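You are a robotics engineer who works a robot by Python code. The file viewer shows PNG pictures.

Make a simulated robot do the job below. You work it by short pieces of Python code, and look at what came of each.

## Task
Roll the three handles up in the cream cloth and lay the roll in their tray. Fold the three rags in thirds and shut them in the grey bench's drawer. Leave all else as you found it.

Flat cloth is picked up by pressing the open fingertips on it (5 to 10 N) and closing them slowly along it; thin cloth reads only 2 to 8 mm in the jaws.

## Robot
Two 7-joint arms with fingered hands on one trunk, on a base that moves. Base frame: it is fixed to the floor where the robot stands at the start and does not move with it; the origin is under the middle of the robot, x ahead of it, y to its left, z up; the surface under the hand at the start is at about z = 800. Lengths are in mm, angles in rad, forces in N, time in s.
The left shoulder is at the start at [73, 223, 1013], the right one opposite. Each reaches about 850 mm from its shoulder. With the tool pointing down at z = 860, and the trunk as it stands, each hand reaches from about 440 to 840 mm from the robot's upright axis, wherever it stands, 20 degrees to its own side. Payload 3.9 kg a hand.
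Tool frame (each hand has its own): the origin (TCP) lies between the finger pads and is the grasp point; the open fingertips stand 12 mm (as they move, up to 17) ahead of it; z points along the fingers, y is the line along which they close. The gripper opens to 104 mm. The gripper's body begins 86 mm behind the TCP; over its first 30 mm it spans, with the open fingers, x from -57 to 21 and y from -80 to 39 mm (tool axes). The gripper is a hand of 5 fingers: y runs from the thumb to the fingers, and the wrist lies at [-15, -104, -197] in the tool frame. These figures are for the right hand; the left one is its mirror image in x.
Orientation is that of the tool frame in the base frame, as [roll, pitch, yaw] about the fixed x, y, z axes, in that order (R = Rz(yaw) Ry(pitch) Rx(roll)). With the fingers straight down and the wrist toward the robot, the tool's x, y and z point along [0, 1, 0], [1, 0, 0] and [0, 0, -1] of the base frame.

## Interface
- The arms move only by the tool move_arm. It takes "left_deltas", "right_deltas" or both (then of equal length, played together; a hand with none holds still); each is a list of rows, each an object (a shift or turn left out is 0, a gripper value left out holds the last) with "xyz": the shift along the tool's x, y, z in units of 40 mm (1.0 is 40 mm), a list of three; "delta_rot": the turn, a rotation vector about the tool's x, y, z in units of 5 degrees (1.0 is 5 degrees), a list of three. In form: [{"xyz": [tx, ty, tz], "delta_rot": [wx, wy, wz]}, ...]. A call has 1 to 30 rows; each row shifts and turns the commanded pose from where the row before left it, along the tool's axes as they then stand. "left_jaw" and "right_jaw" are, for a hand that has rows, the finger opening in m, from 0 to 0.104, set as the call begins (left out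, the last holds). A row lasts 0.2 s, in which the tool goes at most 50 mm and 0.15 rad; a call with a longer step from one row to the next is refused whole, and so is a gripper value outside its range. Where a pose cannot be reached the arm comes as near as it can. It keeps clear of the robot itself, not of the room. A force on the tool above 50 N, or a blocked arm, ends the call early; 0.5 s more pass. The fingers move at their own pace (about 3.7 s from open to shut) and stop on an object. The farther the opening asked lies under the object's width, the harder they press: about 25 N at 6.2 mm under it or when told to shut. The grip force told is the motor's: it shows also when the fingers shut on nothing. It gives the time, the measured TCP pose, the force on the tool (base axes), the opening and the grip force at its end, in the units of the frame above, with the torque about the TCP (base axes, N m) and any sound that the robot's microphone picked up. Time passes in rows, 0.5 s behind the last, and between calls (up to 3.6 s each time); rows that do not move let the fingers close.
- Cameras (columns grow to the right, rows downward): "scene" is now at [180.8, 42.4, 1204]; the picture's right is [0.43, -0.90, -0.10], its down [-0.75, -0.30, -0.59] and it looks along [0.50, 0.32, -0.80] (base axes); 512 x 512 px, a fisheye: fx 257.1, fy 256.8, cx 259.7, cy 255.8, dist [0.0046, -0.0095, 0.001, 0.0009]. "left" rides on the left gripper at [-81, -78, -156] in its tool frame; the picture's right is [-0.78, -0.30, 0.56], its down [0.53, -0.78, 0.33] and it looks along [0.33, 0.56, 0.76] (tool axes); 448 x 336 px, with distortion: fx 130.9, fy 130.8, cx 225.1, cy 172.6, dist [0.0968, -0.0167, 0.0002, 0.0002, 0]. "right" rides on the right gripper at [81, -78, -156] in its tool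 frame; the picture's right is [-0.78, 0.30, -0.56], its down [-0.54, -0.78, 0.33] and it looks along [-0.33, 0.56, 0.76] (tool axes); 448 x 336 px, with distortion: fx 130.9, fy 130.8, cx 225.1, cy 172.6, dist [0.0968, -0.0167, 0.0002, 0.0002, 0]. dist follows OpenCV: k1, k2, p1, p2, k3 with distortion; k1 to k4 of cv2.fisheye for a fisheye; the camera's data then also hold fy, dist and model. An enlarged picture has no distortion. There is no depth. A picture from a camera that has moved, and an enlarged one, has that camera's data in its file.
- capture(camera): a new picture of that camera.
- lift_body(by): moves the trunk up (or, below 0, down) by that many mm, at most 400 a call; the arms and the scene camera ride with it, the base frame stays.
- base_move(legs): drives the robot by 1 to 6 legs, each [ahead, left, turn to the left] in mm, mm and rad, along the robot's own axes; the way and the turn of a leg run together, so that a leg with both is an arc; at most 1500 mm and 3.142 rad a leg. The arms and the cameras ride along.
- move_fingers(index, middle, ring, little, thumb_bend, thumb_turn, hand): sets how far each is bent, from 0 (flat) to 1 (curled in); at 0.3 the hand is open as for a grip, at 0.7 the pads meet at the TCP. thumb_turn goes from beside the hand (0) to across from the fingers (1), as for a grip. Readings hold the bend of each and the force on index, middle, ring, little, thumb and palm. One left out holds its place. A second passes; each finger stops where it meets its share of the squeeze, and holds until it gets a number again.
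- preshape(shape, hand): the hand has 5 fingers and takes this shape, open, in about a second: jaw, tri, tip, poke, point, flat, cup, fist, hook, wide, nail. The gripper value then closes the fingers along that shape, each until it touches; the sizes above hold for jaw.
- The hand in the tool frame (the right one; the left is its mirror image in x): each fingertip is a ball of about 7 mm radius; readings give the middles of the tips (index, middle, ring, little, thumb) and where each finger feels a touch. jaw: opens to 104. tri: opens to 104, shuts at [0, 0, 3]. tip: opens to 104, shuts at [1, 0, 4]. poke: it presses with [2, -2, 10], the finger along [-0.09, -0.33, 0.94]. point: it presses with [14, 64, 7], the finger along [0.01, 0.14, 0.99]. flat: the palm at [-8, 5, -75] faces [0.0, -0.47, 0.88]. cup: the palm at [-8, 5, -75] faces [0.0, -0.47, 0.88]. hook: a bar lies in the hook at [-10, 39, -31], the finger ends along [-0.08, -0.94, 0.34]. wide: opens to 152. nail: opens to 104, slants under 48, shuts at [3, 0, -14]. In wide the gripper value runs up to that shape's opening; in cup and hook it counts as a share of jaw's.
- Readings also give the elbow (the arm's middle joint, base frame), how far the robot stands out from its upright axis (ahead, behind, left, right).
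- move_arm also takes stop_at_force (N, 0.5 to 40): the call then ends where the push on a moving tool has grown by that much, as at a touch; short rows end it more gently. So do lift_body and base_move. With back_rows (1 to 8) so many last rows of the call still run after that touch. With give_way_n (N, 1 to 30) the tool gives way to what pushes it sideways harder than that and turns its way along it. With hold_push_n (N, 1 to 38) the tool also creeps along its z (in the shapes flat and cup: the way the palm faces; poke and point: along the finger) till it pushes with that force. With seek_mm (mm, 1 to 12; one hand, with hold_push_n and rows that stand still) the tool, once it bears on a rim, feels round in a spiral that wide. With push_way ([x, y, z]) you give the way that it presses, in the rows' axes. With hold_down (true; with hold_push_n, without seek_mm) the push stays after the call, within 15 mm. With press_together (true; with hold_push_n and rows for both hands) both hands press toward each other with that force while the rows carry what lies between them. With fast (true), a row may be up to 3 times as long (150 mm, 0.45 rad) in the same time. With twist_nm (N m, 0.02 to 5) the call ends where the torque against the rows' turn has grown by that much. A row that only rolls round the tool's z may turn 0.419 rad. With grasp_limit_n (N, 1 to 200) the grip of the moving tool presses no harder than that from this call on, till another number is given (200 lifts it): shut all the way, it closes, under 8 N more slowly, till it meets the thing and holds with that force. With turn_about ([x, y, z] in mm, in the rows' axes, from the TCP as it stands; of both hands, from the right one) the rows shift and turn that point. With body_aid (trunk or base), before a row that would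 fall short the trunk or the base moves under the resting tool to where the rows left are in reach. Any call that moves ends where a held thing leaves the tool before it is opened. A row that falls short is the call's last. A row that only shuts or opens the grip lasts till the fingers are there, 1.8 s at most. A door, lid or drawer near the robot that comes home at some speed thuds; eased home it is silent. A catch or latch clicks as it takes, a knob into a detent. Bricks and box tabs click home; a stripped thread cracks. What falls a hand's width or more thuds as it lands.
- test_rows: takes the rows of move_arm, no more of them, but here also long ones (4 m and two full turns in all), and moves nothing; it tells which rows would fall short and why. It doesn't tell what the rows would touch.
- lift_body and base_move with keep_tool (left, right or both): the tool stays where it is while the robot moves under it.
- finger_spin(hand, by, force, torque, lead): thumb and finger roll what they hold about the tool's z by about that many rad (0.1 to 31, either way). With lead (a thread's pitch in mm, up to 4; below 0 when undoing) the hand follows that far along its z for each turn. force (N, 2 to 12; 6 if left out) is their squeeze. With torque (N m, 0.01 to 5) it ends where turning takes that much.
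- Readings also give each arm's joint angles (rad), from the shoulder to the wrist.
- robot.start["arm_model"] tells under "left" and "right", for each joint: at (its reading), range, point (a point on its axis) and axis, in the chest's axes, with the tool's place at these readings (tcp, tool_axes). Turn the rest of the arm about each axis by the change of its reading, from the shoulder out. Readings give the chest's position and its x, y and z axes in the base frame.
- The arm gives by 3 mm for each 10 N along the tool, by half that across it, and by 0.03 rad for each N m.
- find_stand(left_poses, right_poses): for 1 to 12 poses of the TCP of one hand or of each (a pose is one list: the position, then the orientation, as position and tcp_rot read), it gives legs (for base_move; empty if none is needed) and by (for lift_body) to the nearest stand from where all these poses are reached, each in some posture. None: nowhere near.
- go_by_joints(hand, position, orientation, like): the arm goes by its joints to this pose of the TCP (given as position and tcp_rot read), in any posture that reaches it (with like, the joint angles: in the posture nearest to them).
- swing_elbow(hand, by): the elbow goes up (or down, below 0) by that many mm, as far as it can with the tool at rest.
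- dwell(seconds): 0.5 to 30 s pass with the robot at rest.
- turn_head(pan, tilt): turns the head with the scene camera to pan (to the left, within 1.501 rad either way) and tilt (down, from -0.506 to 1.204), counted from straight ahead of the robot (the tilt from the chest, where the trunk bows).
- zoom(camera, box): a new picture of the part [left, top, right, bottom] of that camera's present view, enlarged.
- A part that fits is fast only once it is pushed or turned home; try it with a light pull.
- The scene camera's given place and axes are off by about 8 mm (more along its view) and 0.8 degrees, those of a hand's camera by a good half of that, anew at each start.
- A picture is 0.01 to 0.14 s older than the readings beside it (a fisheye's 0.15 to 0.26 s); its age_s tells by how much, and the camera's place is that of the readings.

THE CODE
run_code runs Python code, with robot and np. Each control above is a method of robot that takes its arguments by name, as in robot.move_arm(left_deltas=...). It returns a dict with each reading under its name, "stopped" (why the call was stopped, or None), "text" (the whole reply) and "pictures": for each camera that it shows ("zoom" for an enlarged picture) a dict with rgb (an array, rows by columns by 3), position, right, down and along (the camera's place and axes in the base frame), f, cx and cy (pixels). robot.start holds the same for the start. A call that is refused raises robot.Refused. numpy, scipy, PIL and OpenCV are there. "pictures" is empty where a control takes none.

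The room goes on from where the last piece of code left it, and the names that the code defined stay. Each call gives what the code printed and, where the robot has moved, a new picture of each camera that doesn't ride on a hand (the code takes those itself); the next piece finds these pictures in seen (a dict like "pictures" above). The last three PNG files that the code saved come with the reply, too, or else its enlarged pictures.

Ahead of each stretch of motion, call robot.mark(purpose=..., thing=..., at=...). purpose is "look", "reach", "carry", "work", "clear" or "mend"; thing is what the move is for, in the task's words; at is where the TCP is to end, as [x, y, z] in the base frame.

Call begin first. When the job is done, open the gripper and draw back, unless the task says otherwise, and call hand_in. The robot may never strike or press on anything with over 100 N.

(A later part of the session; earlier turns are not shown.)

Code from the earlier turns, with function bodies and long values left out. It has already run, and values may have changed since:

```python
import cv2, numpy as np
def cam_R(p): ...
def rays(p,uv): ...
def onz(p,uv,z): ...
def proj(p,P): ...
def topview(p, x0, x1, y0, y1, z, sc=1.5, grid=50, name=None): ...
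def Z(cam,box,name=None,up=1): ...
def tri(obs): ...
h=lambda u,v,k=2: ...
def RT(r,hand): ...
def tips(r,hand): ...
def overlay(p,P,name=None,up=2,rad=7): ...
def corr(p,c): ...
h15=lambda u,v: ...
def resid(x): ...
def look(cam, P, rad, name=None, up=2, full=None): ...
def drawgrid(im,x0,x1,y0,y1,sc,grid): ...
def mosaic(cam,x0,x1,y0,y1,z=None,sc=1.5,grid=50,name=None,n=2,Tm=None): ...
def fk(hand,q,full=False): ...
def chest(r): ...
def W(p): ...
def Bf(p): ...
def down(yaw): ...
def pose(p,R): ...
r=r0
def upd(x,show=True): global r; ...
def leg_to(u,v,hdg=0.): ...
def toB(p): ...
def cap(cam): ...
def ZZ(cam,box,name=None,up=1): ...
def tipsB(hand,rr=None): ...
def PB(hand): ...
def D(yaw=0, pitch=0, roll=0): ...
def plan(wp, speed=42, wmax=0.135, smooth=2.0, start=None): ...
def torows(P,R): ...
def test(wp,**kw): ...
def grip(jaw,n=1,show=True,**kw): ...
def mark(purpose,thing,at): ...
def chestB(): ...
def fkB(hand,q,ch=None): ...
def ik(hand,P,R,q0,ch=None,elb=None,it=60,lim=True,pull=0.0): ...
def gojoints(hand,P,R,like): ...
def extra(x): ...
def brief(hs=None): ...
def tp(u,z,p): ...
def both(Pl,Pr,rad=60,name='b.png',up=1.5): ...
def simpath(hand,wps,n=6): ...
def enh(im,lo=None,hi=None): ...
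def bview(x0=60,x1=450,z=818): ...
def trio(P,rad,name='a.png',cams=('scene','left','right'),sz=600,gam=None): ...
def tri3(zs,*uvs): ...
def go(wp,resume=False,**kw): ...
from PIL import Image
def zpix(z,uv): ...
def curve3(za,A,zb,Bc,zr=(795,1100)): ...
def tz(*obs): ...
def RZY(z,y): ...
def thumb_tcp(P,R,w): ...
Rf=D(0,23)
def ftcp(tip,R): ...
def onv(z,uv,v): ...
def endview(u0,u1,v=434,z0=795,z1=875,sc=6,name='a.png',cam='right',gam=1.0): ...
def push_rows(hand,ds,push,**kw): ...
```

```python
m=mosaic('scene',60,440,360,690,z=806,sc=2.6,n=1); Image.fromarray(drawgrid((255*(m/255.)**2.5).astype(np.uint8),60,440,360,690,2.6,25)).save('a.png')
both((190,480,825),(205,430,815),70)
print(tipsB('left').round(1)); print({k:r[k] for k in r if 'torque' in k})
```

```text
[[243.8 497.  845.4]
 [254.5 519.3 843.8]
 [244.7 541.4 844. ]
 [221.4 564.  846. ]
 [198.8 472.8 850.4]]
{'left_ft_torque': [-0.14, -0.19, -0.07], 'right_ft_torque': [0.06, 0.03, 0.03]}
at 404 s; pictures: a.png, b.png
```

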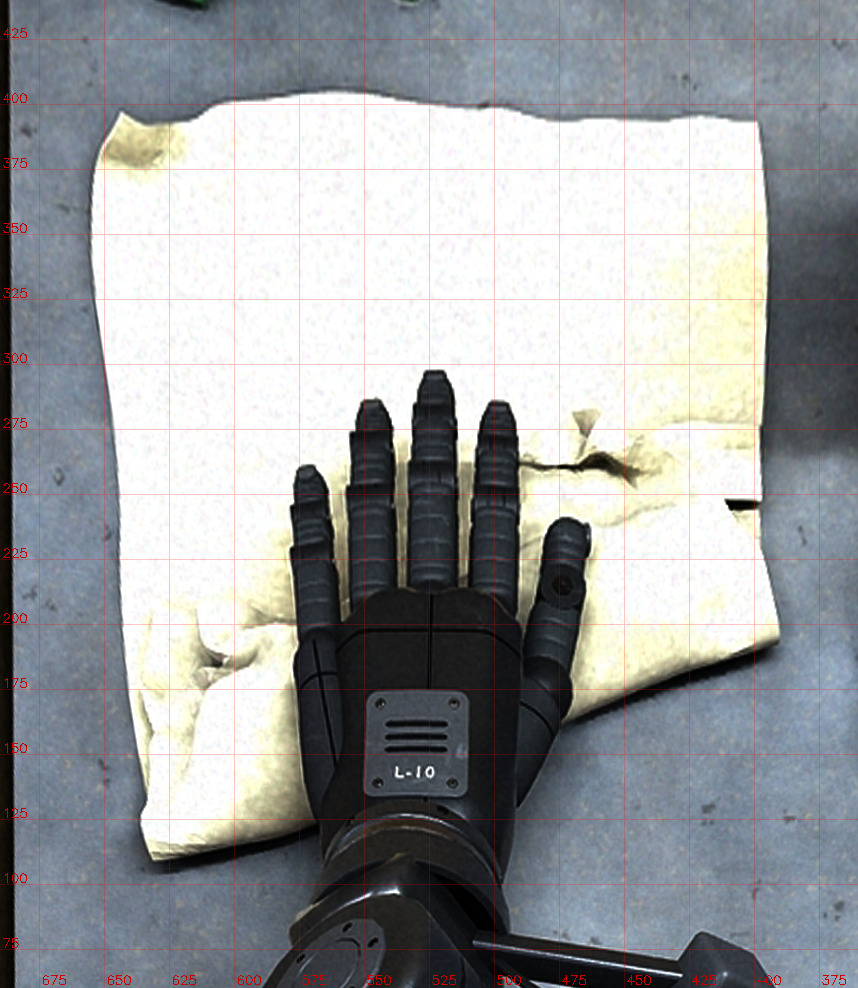

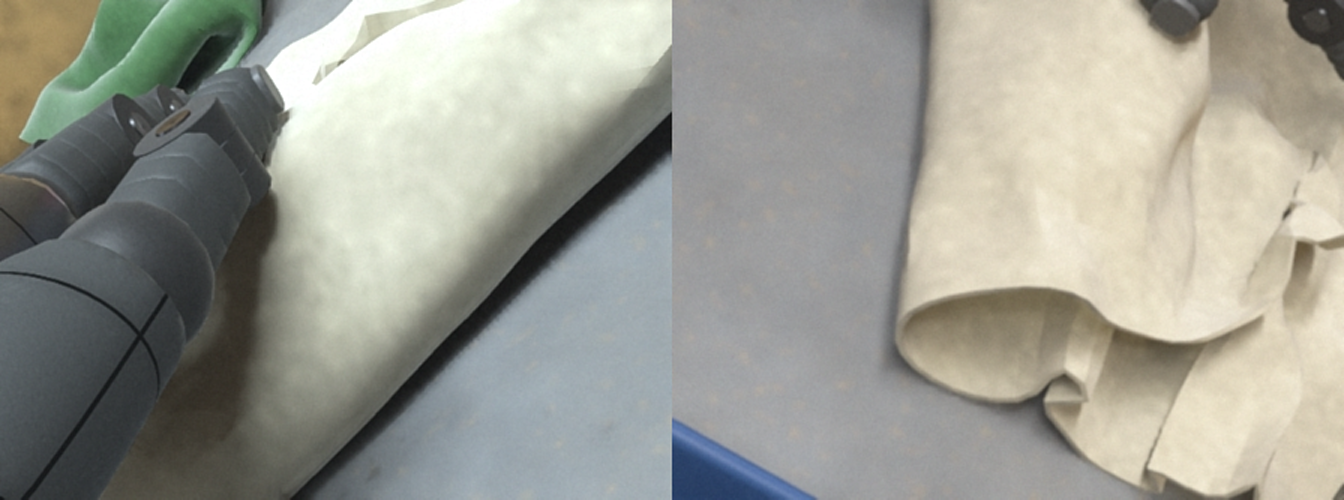

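```python
P0,R0_=PB('left')
mark('clear','cream cloth',[270,610,890])
go({'left':[(P0+[0,0,30],Rf),((215,560,862),D(-25,18)),((275,610,892),D(-55,12))]},speed=[18,36,36])
m=mosaic('scene',60,440,360,690,z=806,sc=2.6,n=1); Image.fromarray(drawgrid((255*(m/255.)**2.5).astype(np.uint8),60,440,360,690,2.6,25)).save('a.png')
both((160,590,825),(205,450,815),90)
```

```text
t 407.0 stopped None base [-266.6  488. ] 0.003
  left [275.  610.2 888.9] y [0.57, -0.8, 0.2] z [0.11, -0.17, -0.98] F [-0.1  0.1  0. ] w 0.0 g 0.0 ff [0.0, 0.0, 0.0, 0.1, 0.1, 0.0] elb [ -42.  906. 1011.] q [0.87, 0.69, -0.84, 1.62, 1.29, -0.96, -0.35]
  right [255.  330.8 879.6] y [0.03, 1.0, 0.0] z [-0.0, 0.0, -1.0] F [ 0.4 -0.5 -0.8] w 26.6 g 0.1 ff [0.1, 0.0, 0.0, 0.0, 0.0, 0.0] elb [  -3.   88. 1042.] q [1.05, 0.61, -0.93, 1.33, 1.61, -1.37, -1.02]
at 407 s; pictures: scene, a.png, b.png
```

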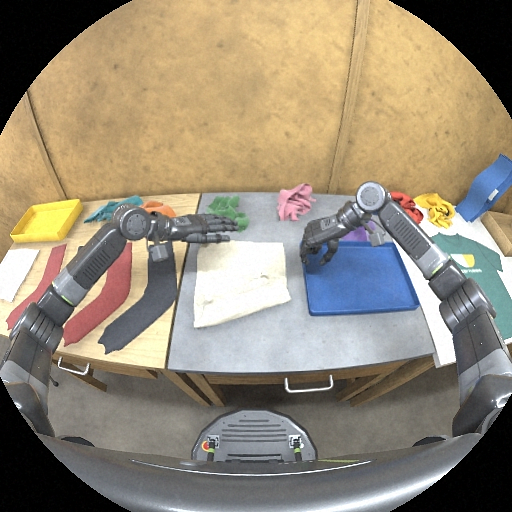

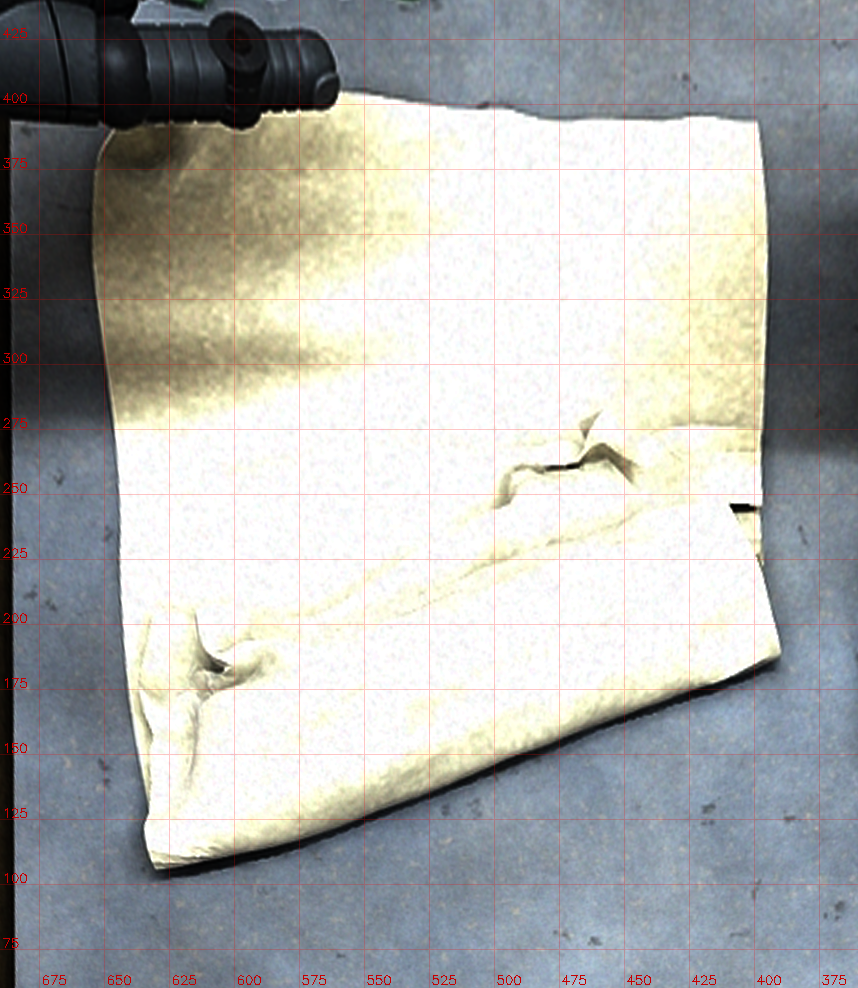

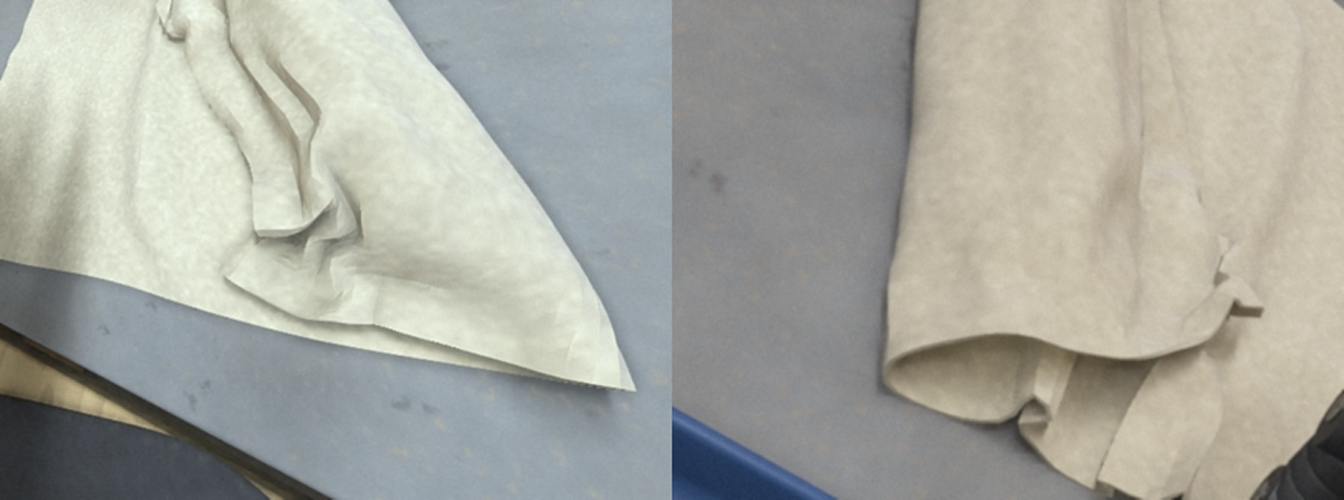

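```python
RL=D(-86,0,24); RR=D(88,0,-24)
L=[((335,618,875),D(-75,5,14)),((378,620,848),RL),((383,620,830),RL)]
Rt=[((320,385,872),D(88,0,-12)),((374,432,848),RR),((382,435,830),RR)]
t=test({'left':L+[((383,620,812),RL)],'right':Rt+[((382,435,812),RR)]})
if 'every row is in reach' in t['text']:
    mark('reach','cream cloth',[382,435,812])
    upd(robot.preshape(shape='tip',hand='left'),False)
    go({'left':L,'right':Rt},jaw={'left':36,'right':44},speed=[28,22,12])
    print(tipsB('left').round(1)[[0,4]]); print(tipsB('right').round(1)[[0,4]])
    za,zb=both((385,620,806),(383,435,803),55)
    m=mosaic('left',330,430,560,680,z=803,sc=5,n=1); a=drawgrid(m,330,430,560,680,5,10)
    m=mosaic('right',330,430,380,500,z=803,sc=5,n=1); b=drawgrid(m,330,430,380,500,5,10)
    Image.fromarray(np.hstack([a,b])).save('a.png')
```

```text
8 rows: every row is in reach
left fingertips at the last pose, as now bent (base frame): [[802.0, 627.0, 831.0], [827.0, 621.0, 836.0], [843.0, 634.0, 848.0], [854.0, 657.0, 868.0], [761.0, 659.0, 840.0]]
right fingertips at the last pose, as now bent (base frame): [[826.0, 560.0, 808.0], [816.0, 535.0, 859.0], [827.0, 534.0, 873.0], [835.0, 533.0, 883.0], [829.0, 520.0, 809.0]]
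t 411.5 stopped None base [-266.6  488. ] 0.003
  left [383.6 619.6 830.9] y [0.07, -1.0, -0.01] z [0.41, 0.04, -0.91] F [0.1 0.1 0. ] w 31.7 g 0.0 ff [0.1, 0.0, 0.0, 0.0, 0.1, 0.0] elb [  23.  822. 1025.] q [1.05, 0.4, -0.92, 0.98, 1.4, -0.99, -1.38]
  right [381.8 433.7 830.4] y [0.04, 1.0, -0.0] z [0.41, -0.02, -0.91] F [ 0.3  0.1 -0.6] w 43.8 g 0.0 ff [0.0, 0.1, 0.0, 0.0, 0.0, 0.0] elb [  37.  196. 1025.] q [1.08, 0.26, -0.98, 0.94, 1.34, -0.95, -1.3]
[[386.9 594.6 826.9]
 [383.8 645.1 826.8]]
[[384.5 462.7 826.6]
 [381.8 403.4 827.4]]
at 412 s; pictures: scene, b.png, a.png
```

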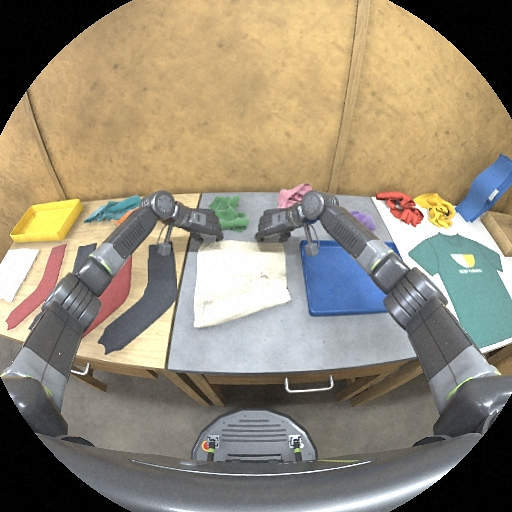

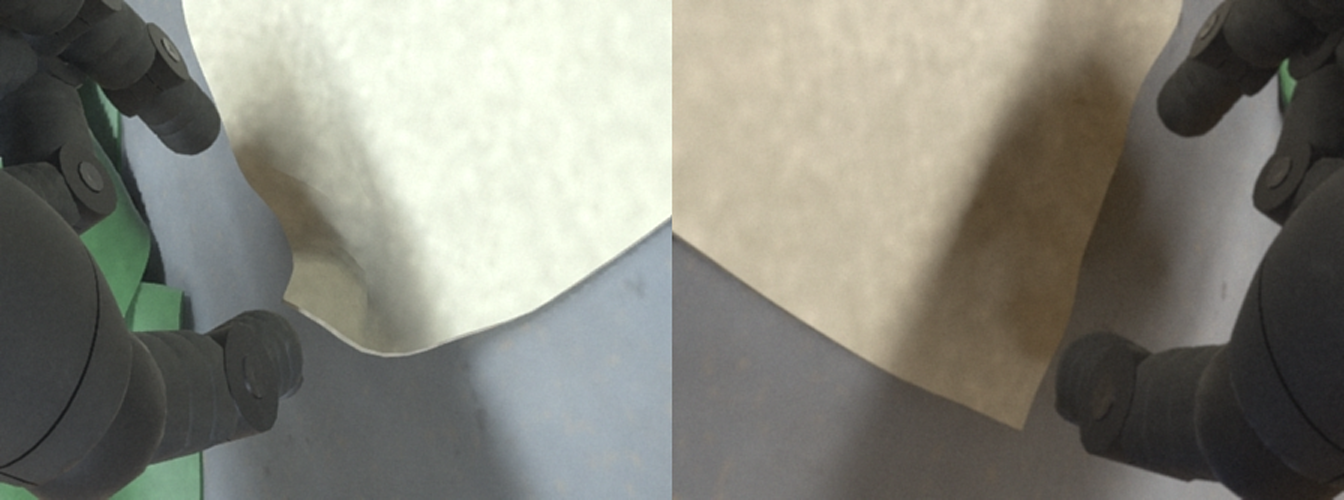

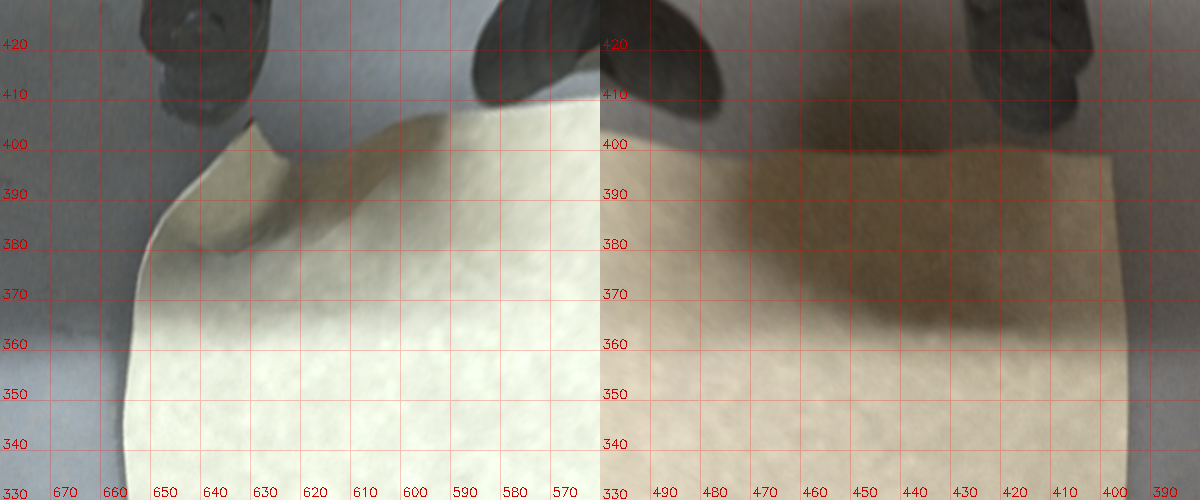

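```python
go({'left':[((386,618,816),RL)],'right':[((386,436,816),RR)]},jaw={'left':42,'right':44},speed=8,show=False)
def pw(hand): return (PB(hand)[1].T@np.array([0,0,-1.])).round(3).tolist()
print(pw('left'),pw('right'))
grip({'left':42,'right':44},n=4,hold_push_n=6.5)
both((385,620,806),(383,435,803),55,'a.png')
mark('work','cream cloth',[386,452,813])
rows=[{'xyz':[0,2.0/40,0]}]*8+[{'xyz':[0,0,0]}]*3
x=robot.move_arm(left_deltas=rows,right_deltas=rows,left_jaw=0.0,right_jaw=0.0,hold_push_n=6.5,grasp_limit_n=20); upd(x,False); brief()
both((385,605,806),(383,450,803),55)
```

```text
[-0.405, -0.001, 0.914] [0.4, 0.001, 0.916]
t 414.2 stopped None base [-266.6  488. ] 0.003
  left [389.1 617.9 811.8] y [0.07, -1.0, -0.0] z [0.41, 0.03, -0.91] F [-1.1  0.3  4.7] w 44.5 g 6.1 ff [0.6, 0.0, 0.1, 0.1, 3.9, 0.0] elb [  26.  807. 1021.] q [1.04, 0.35, -0.91, 0.88, 1.42, -0.97, -1.46]
  right [388.3 437.6 812.1] y [0.03, 1.0, 0.0] z [0.4, -0.01, -0.92] F [-2.1 -1.   6.1] w 42.9 g 0.1 ff [4.7, 0.0, 0.0, 0.1, 1.7, 0.1] elb [  41.  215. 1024.] q [1.08, 0.2, -0.96, 0.81, 1.37, -0.93, -1.4]
   + left_mean force [-0.73, 0.12, 2.63]
   + left_touch [[-3.1, 30.7, 13.1], None, None, None, [-4.1, -32.9, 11.1]]
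   + right_mean force [-0.9, -0.57, 3.23]
   + right_touch [[3.3, 31.4, 11.5], None, None, None, [3.6, -34.5, 12.0]]
t 417.0 stopped None base [-266.6  488. ] 0.003
  left [392.3 603.4 810.9] y [0.07, -1.0, 0.01] z [0.41, 0.02, -0.91] F [0.2 2.5 7.7] w 4.8 g 20.0 ff [0.0, 0.0, 0.1, 0.0, 0.0, 0.0] elb [  29.  798. 1021.] q [1.05, 0.32, -0.91, 0.86, 1.4, -0.95, -1.45]
  right [390.  453.8 809.1] y [0.03, 1.0, -0.0] z [0.4, -0.01, -0.91] F [0.5 1.7 2.4] w 0.0 g 20.2 ff [4.9, 0.0, 0.1, 0.0, 0.1, 0.0] elb [  44.  228. 1025.] q [1.09, 0.16, -0.96, 0.77, 1.35, -0.92, -1.39]
at 417 s; pictures: scene, a.png, b.png
```

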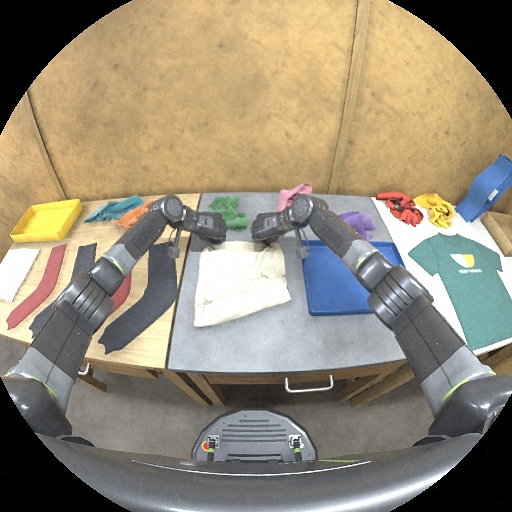

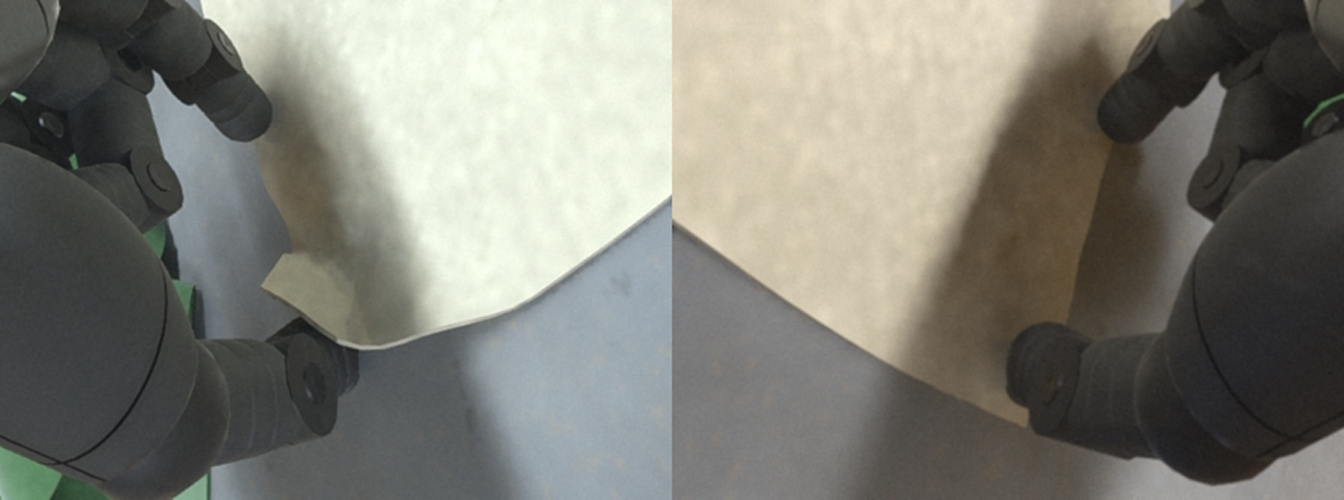

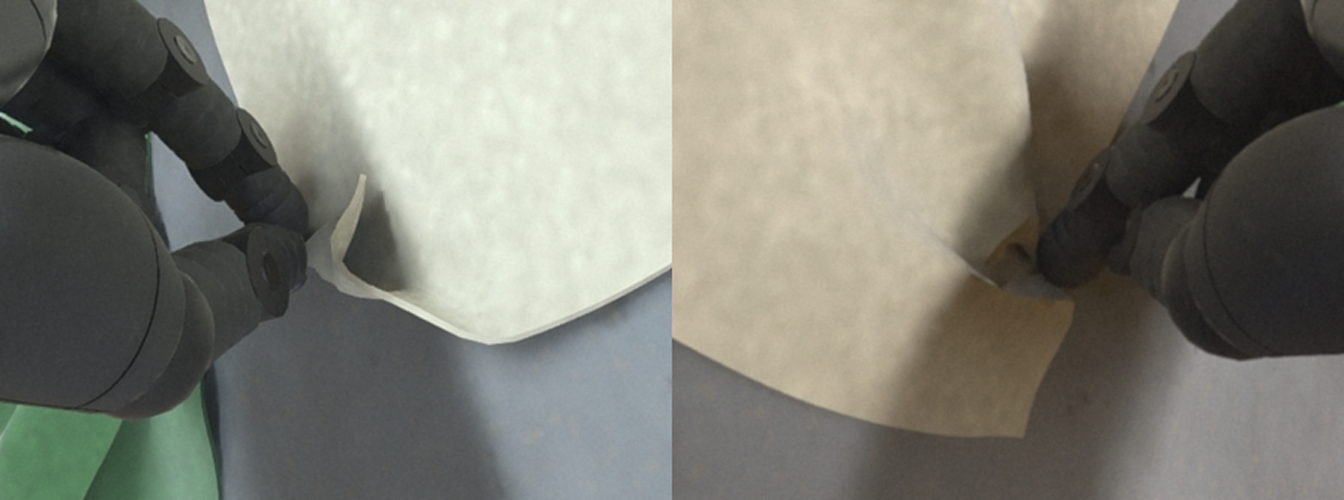

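```python
print(tipsB('left').round(1)[[0,4]]); print(tipsB('right').round(1)[[0,4]])
trio((392,605,810),30,'a.png',cams=('scene','left'),sz=650,gam=.8)
trio((390,452,810),30,'b.png',cams=('scene','right'),sz=650,gam=.7);
```

```text
[[389.9 600.8 807.9]
 [393.9 609.9 811.1]]
[[386.  443.8 808.3]
 [395.2 459.3 813.6]]
offsets [   0  650 1524]
offsets [   0  650 1524]
at 421 s; pictures: a.png, b.png
```

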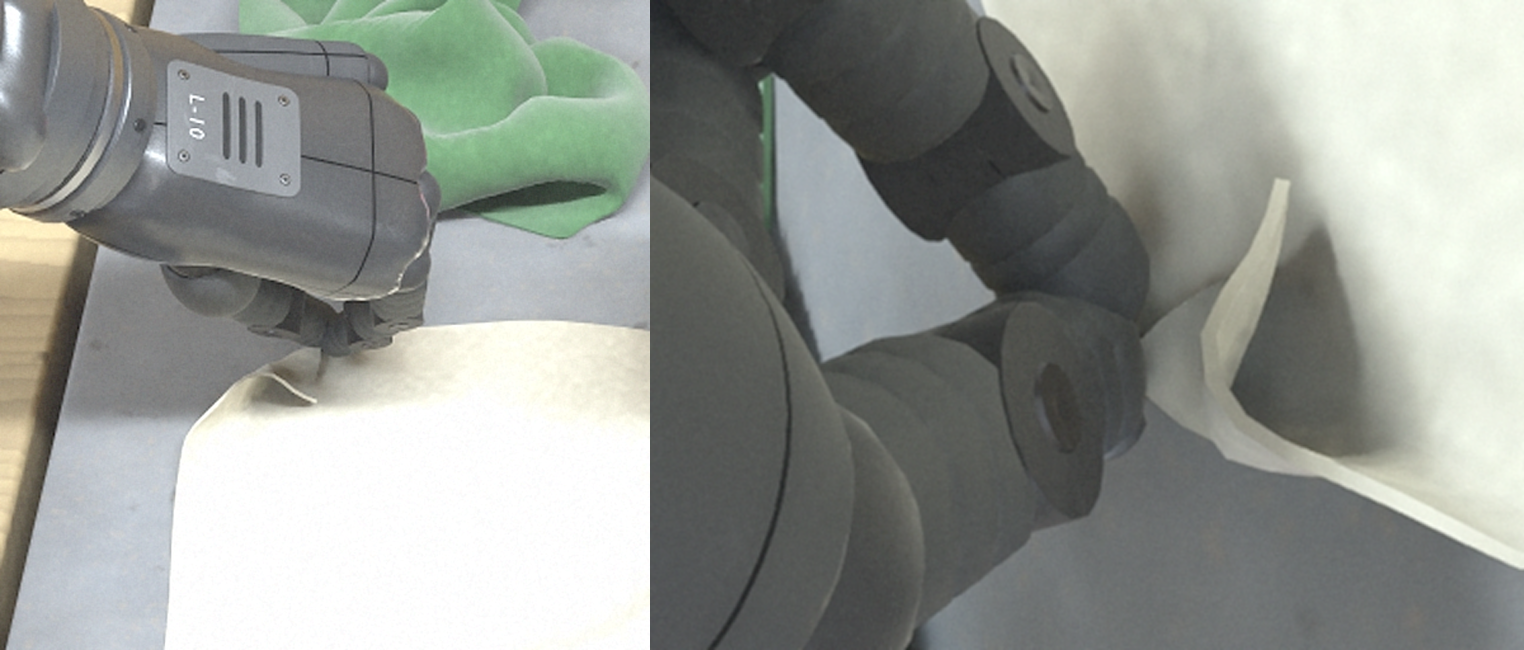

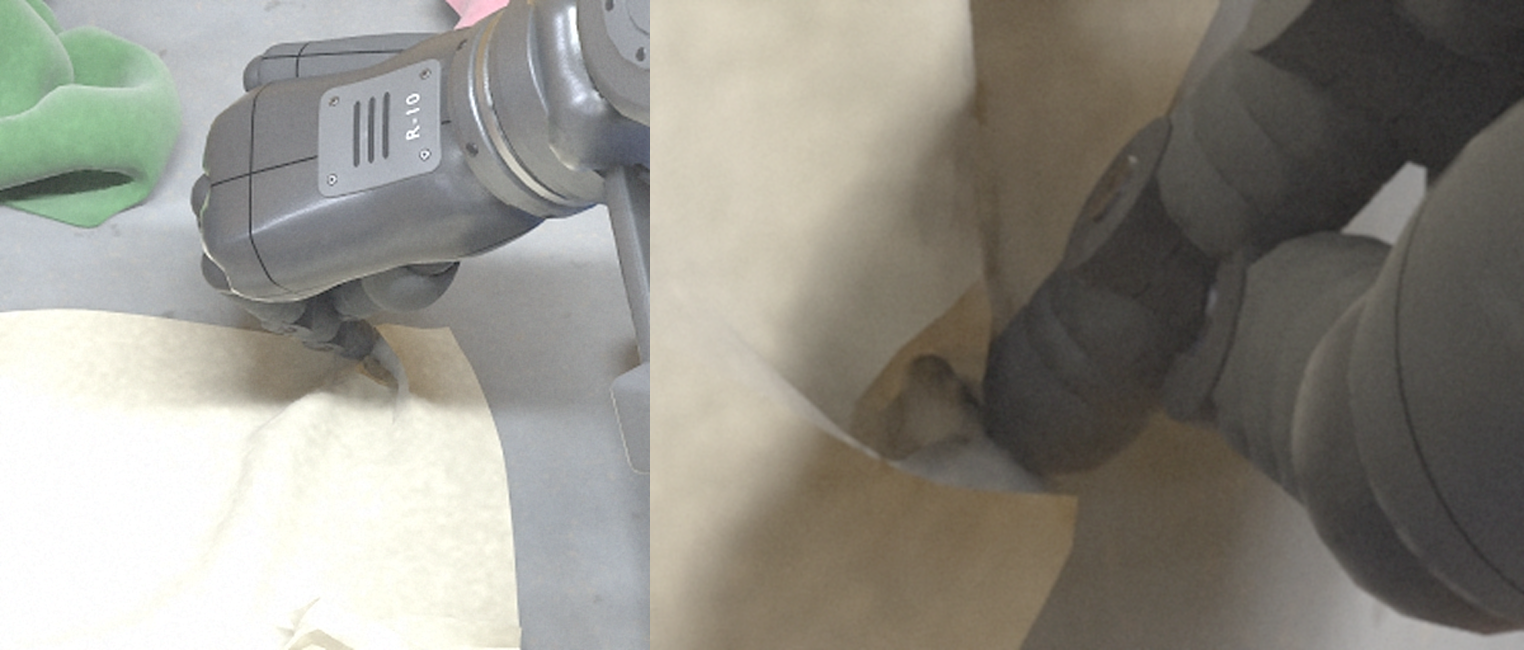

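```python
RL=D(-64); RR=D(64)
L=[((388,606,824),D(-80,0,18)),((376,615,832),D(-68,0,6)),((372,618,830),RL)]
Rt=[((387,448,824),D(82,0,-18)),((378,440,832),D(68,0,-6)),((374,437,830),RR)]
t=test({'left':L+[((372,618,811),RL)],'right':Rt+[((374,437,811),RR)]})
if 'every row is in reach' in t['text']:
    mark('mend','cream cloth',[374,437,812])
    go({'left':L,'right':Rt},jaw=48,speed=8,resume=True)
    print(tipsB('left').round(1)[[0,4]]); print(tipsB('right').round(1)[[0,4]])
    za,zb=both((378,620,806),(378,435,803),55)
    m=mosaic('left',330,430,560,680,z=803,sc=5,n=1); a=drawgrid(m,330,430,560,680,5,10)
    m=mosaic('right',330,430,380,500,z=803,sc=5,n=1); b=drawgrid(m,330,430,380,500,5,10)
    Image.fromarray(np.hstack([a,b])).save('a.png')
```

```text
7 rows: every row is in reach
left fingertips at the last pose, as now bent (base frame): [[791.0, 717.0, 806.0], [798.0, 728.0, 865.0], [811.0, 737.0, 872.0], [820.0, 745.0, 878.0], [791.0, 726.0, 806.0]]
right fingertips at the last pose, as now bent (base frame): [[811.0, 532.0, 811.0], [827.0, 537.0, 866.0], [841.0, 529.0, 875.0], [852.0, 523.0, 879.0], [826.0, 544.0, 811.0]]
t 425.1 stopped None base [-266.6  488. ] 0.003
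  left [371.3 616.7 825.6] y [0.43, -0.9, -0.0] z [-0.0, 0.0, -1.0] F [ 0.   0.2 -0.2] w 48.6 g 0.0 ff [0.1, 0.0, 0.1, 0.0, 0.0, 0.1] elb [  43.  789. 1043.] q [1.13, 0.29, -0.89, 0.74, 1.4, -1.14, -0.95]
  right [374.5 436.  828.6] y [0.44, 0.9, -0.0] z [-0.0, -0.0, -1.0] F [0.4 0.1 0. ] w 47.4 g 0.0 ff [0.0, 0.0, 0.1, 0.1, 0.1, 0.0] elb [  55.  232. 1048.] q [1.16, 0.15, -0.93, 0.68, 1.33, -1.08, -0.84]
[[385.  588.9 820.9]
 [357.8 645.6 822.8]]
[[388.  463.1 824. ]
 [360.8 407.7 825.3]]
at 425 s; pictures: scene, b.png, a.png
```

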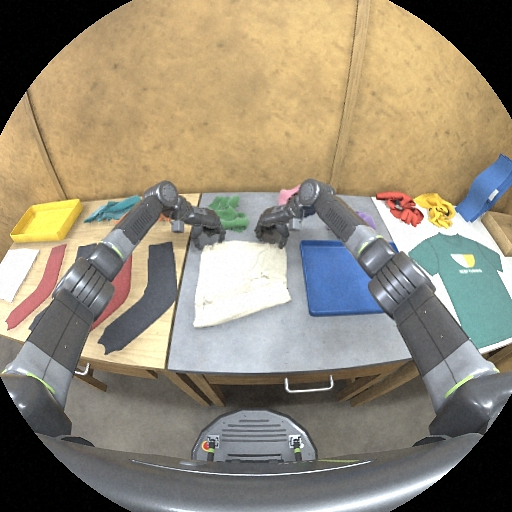

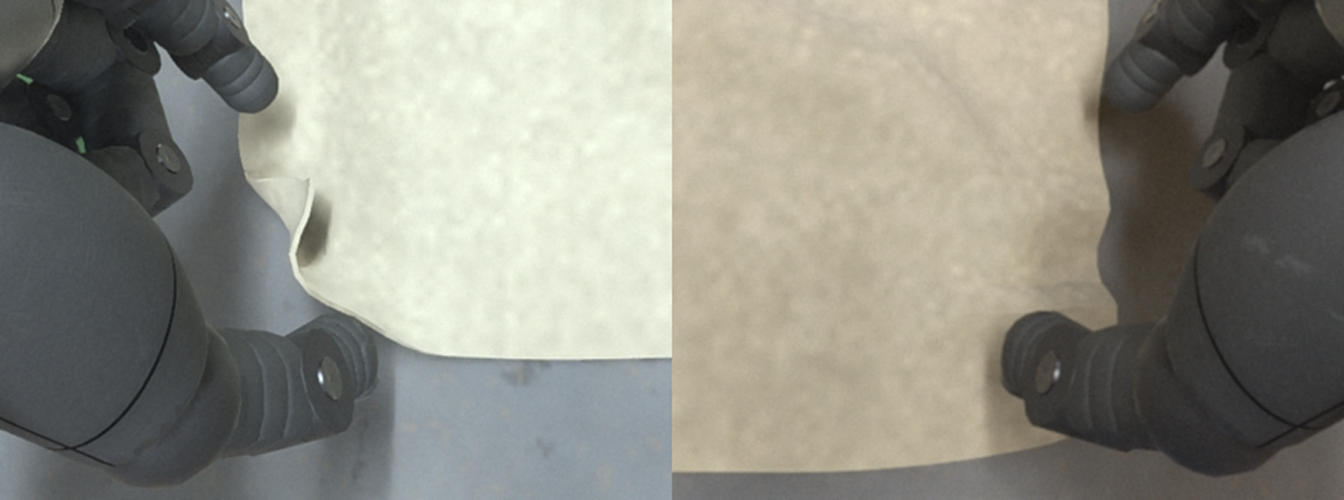

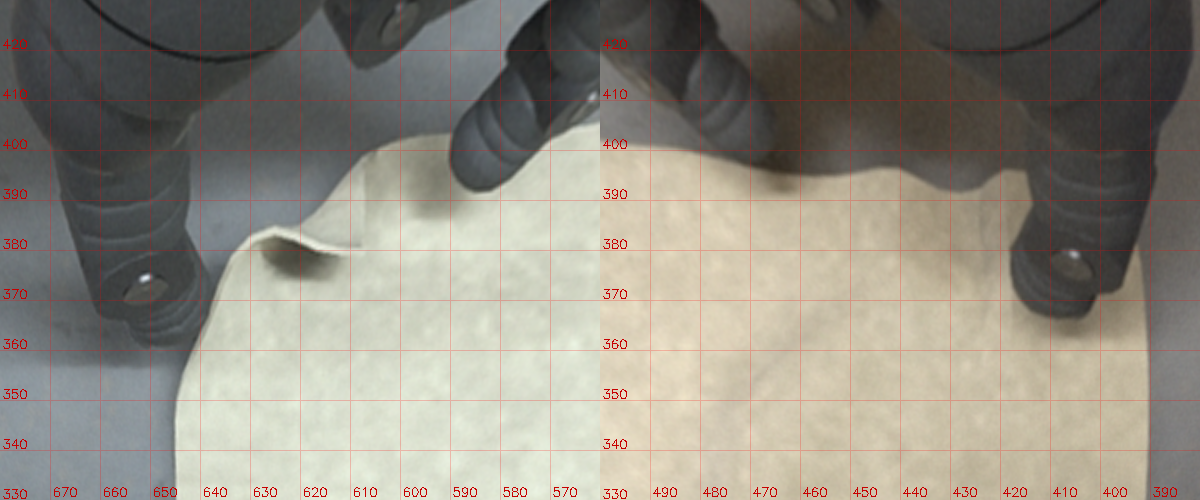

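```python
go({'left':[((372,606,816),RL)],'right':[((371,432,816),RR)]},speed=8,show=False)
grip({'left':48,'right':48},n=4,hold_push_n=6)
mark('work','cream cloth',[376,444,813])
rows=[{'xyz':[0,1.6/40,0]}]*8+[{'xyz':[0,0,0]}]*3
x=robot.move_arm(left_deltas=rows,right_deltas=rows,left_jaw=0.0,right_jaw=0.0,hold_push_n=6,grasp_limit_n=20); upd(x,False); brief()
print(tipsB('left').round(1)[[0,4]]); print(tipsB('right').round(1)[[0,4]])
both((378,598,806),(377,444,803),55)
```

```text
t 427.8 stopped None base [-266.6  488. ] 0.003
  left [371.9 606.2 812.1] y [0.44, -0.9, -0.0] z [-0.0, 0.0, -1.0] F [-1.2  0.8  6.6] w 48.6 g 0.1 ff [0.0, 0.1, 0.1, 0.0, 0.0, 0.1] elb [  45.  776. 1040.] q [1.13, 0.25, -0.89, 0.68, 1.39, -1.11, -0.97]
  right [370.9 432.9 812.1] y [0.44, 0.9, 0.0] z [0.0, 0.0, -1.0] F [-0.6 -0.8  6.2] w 47.0 g 0.0 ff [0.4, 0.1, 0.1, 0.1, 0.0, 0.0] elb [  52.  234. 1041.] q [1.14, 0.14, -0.92, 0.65, 1.33, -1.05, -0.88]
   + left_mean force [-0.42, 0.53, 3.54]
   + right_mean force [0.08, -0.32, 3.48]
   + right_touch [[3.1, 33.4, 11.6], None, None, None, None]
t 430.6 stopped None base [-266.6  488. ] 0.003
  left [377.3 593.8 813. ] y [0.44, -0.9, 0.0] z [-0.0, -0.0, -1.0] F [-0.5  0.2  5.9] w 0.0 g 20.3 ff [0.0, 0.1, 0.1, 0.0, 0.0, 0.0] elb [  51.  762. 1046.] q [1.15, 0.2, -0.89, 0.61, 1.39, -1.1, -0.99]
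  right [376.2 443.  812.3] y [0.44, 0.9, -0.0] z [-0.0, -0.0, -1.0] F [-0.5 -1.1  5.8] w 8.6 g 0.1 ff [0.0, 0.0, 0.1, 0.0, 0.0, 0.0] elb [  56.  250. 1048.] q [1.16, 0.09, -0.92, 0.57, 1.33, -1.04, -0.91]
[[377.6 589.  809. ]
 [373.3 602.8 808.7]]
[[383.3 458.4 807.9]
 [373.8 438.3 809. ]]
at 431 s; pictures: scene, b.png
```

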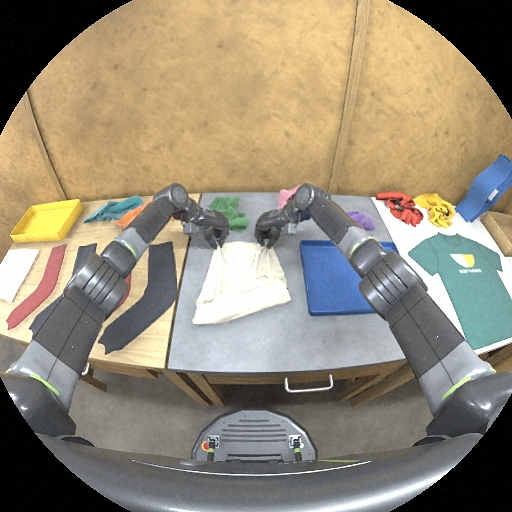

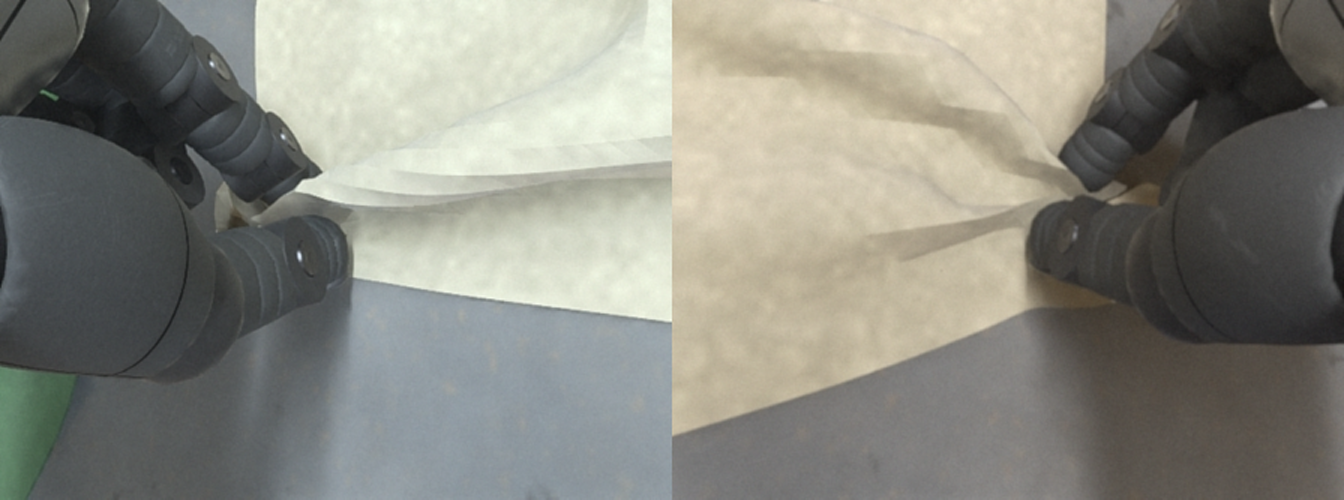

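```python
grip({'right':0},n=2,grasp_limit_n=20)
print(tipsB('right').round(1)[[0,4]])
m=mosaic('scene',60,440,360,690,z=806,sc=2.6,n=1); Image.fromarray(drawgrid((255*(m/255.)**2.5).astype(np.uint8),60,440,360,690,2.6,25)).save('a.png')
both((378,598,806),(377,444,803),55)
```

```text
t 431.9 stopped None base [-266.6  488. ] 0.003
  left [377.9 593.5 812.7] y [0.44, -0.9, -0.0] z [-0.0, 0.0, -1.0] F [-1.8  0.1  6.7] w 0.0 g 20.0 ff [0.0, 0.0, 0.1, 0.1, 0.0, 0.1] elb [  51.  762. 1046.] q [1.15, 0.2, -0.89, 0.61, 1.38, -1.1, -0.99]
  right [375.8 442.7 809.2] y [0.44, 0.9, -0.0] z [-0.0, -0.0, -1.0] F [ 0.4  0.3 -0.2] w 5.1 g 19.9 ff [0.0, 0.0, 0.0, 0.1, 0.0, 0.1] elb [  55.  250. 1046.] q [1.16, 0.09, -0.92, 0.57, 1.33, -1.04, -0.91]
   + left_mean force [-2.0, -0.31, 7.01]
   + right_mean force [0.43, 0.65, 1.7]
[[371.2 442.3 812.7]
 [385.2 450.7 813.4]]
at 432 s; pictures: scene, a.png, b.png
```

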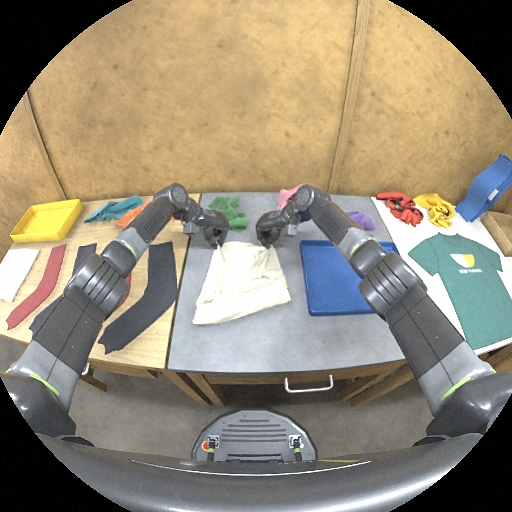

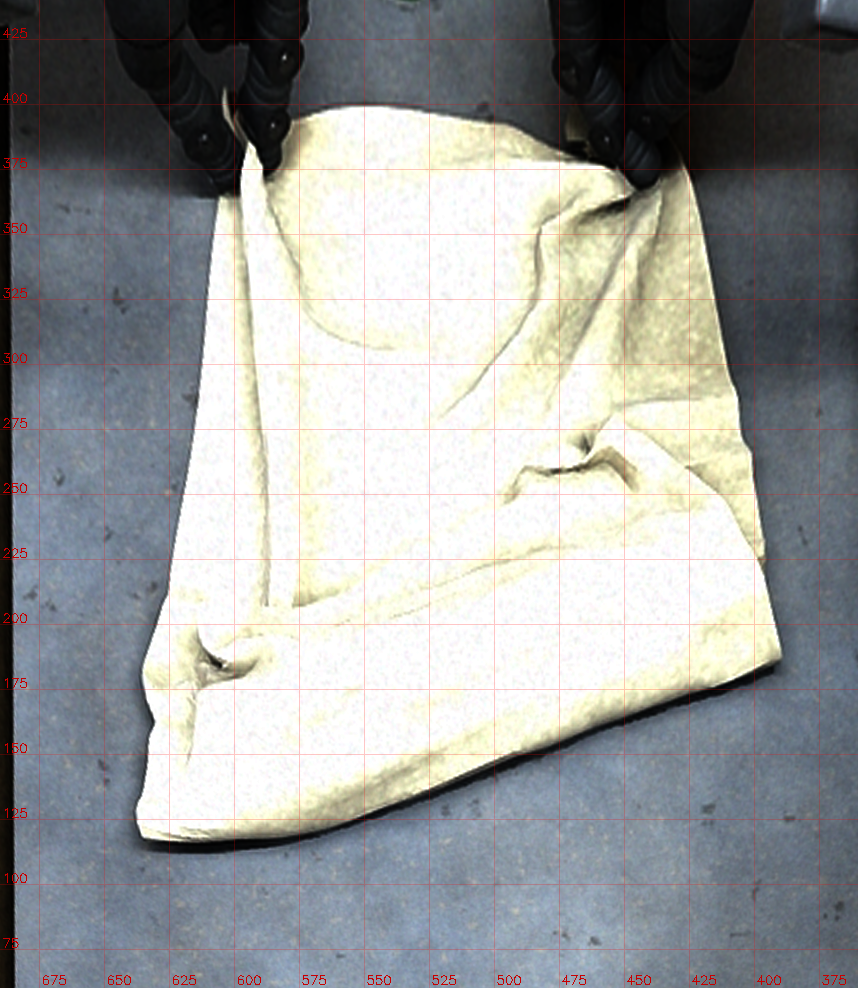

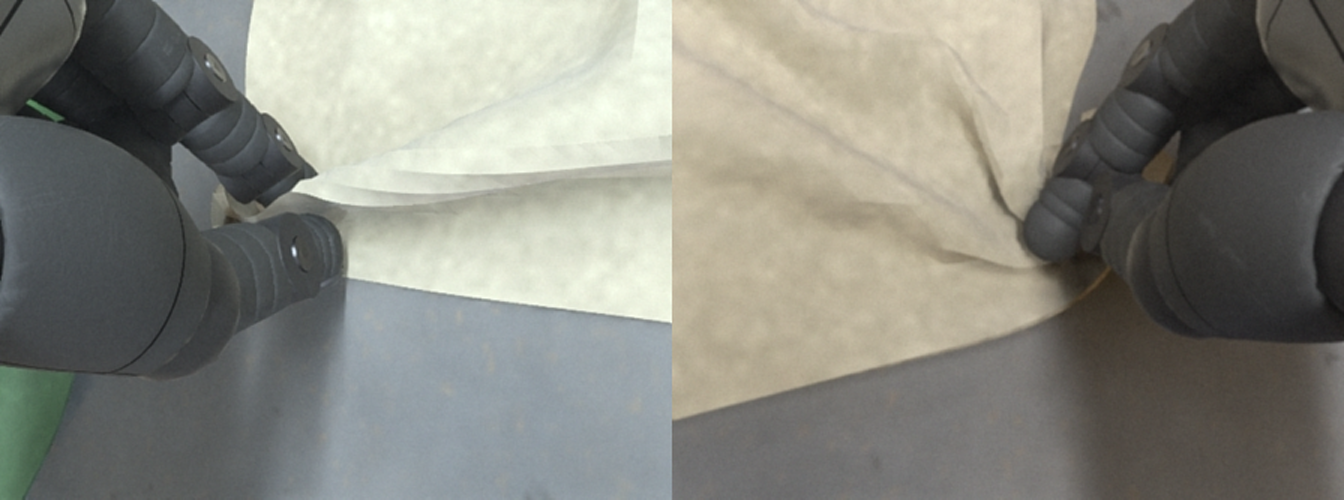

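```python
mark('work','cream cloth',[368,444,845])
go({'left':[((367,593,845),RL)],'right':[((368,445,845),RR)]},speed=14)
print(tipsB('right').round(1)[[0,4]])
look('scene',(350,520,830),130,'a.png')
both((365,593,835),(368,445,835),55)
```

```text
t 433.4 stopped stopped in row 4 (right hand): the held thing left the tool; the commanded pose is now the measured one base [-266.6  488. ] 0.003
  left [368.6 594.4 833.8] y [0.44, -0.9, -0.0] z [-0.0, 0.0, -1.0] F [0.  0.2 0. ] w 0.0 g 20.0 ff [0.0, 0.1, 0.1, 0.0, 0.0, 0.0] elb [  44.  784. 1042.] q [1.13, 0.27, -0.9, 0.79, 1.36, -1.13, -0.87]
  right [370.5 444.8 837.4] y [0.44, 0.9, -0.0] z [0.0, -0.0, -1.0] F [ 0.6  0.4 -0.3] w 2.2 g 14.7 ff [0.0, 0.0, 0.0, 0.1, 0.0, 0.1] elb [  54.  231. 1047.] q [1.16, 0.15, -0.93, 0.74, 1.3, -1.09, -0.79]
   + stopped in row 4 (right hand) the held thing left the tool; the commanded pose is now the measured one
[[364.2 444.7 840.1]
 [379.2 454.6 840.6]]
at 434 s; pictures: scene, a.png, b.png
```

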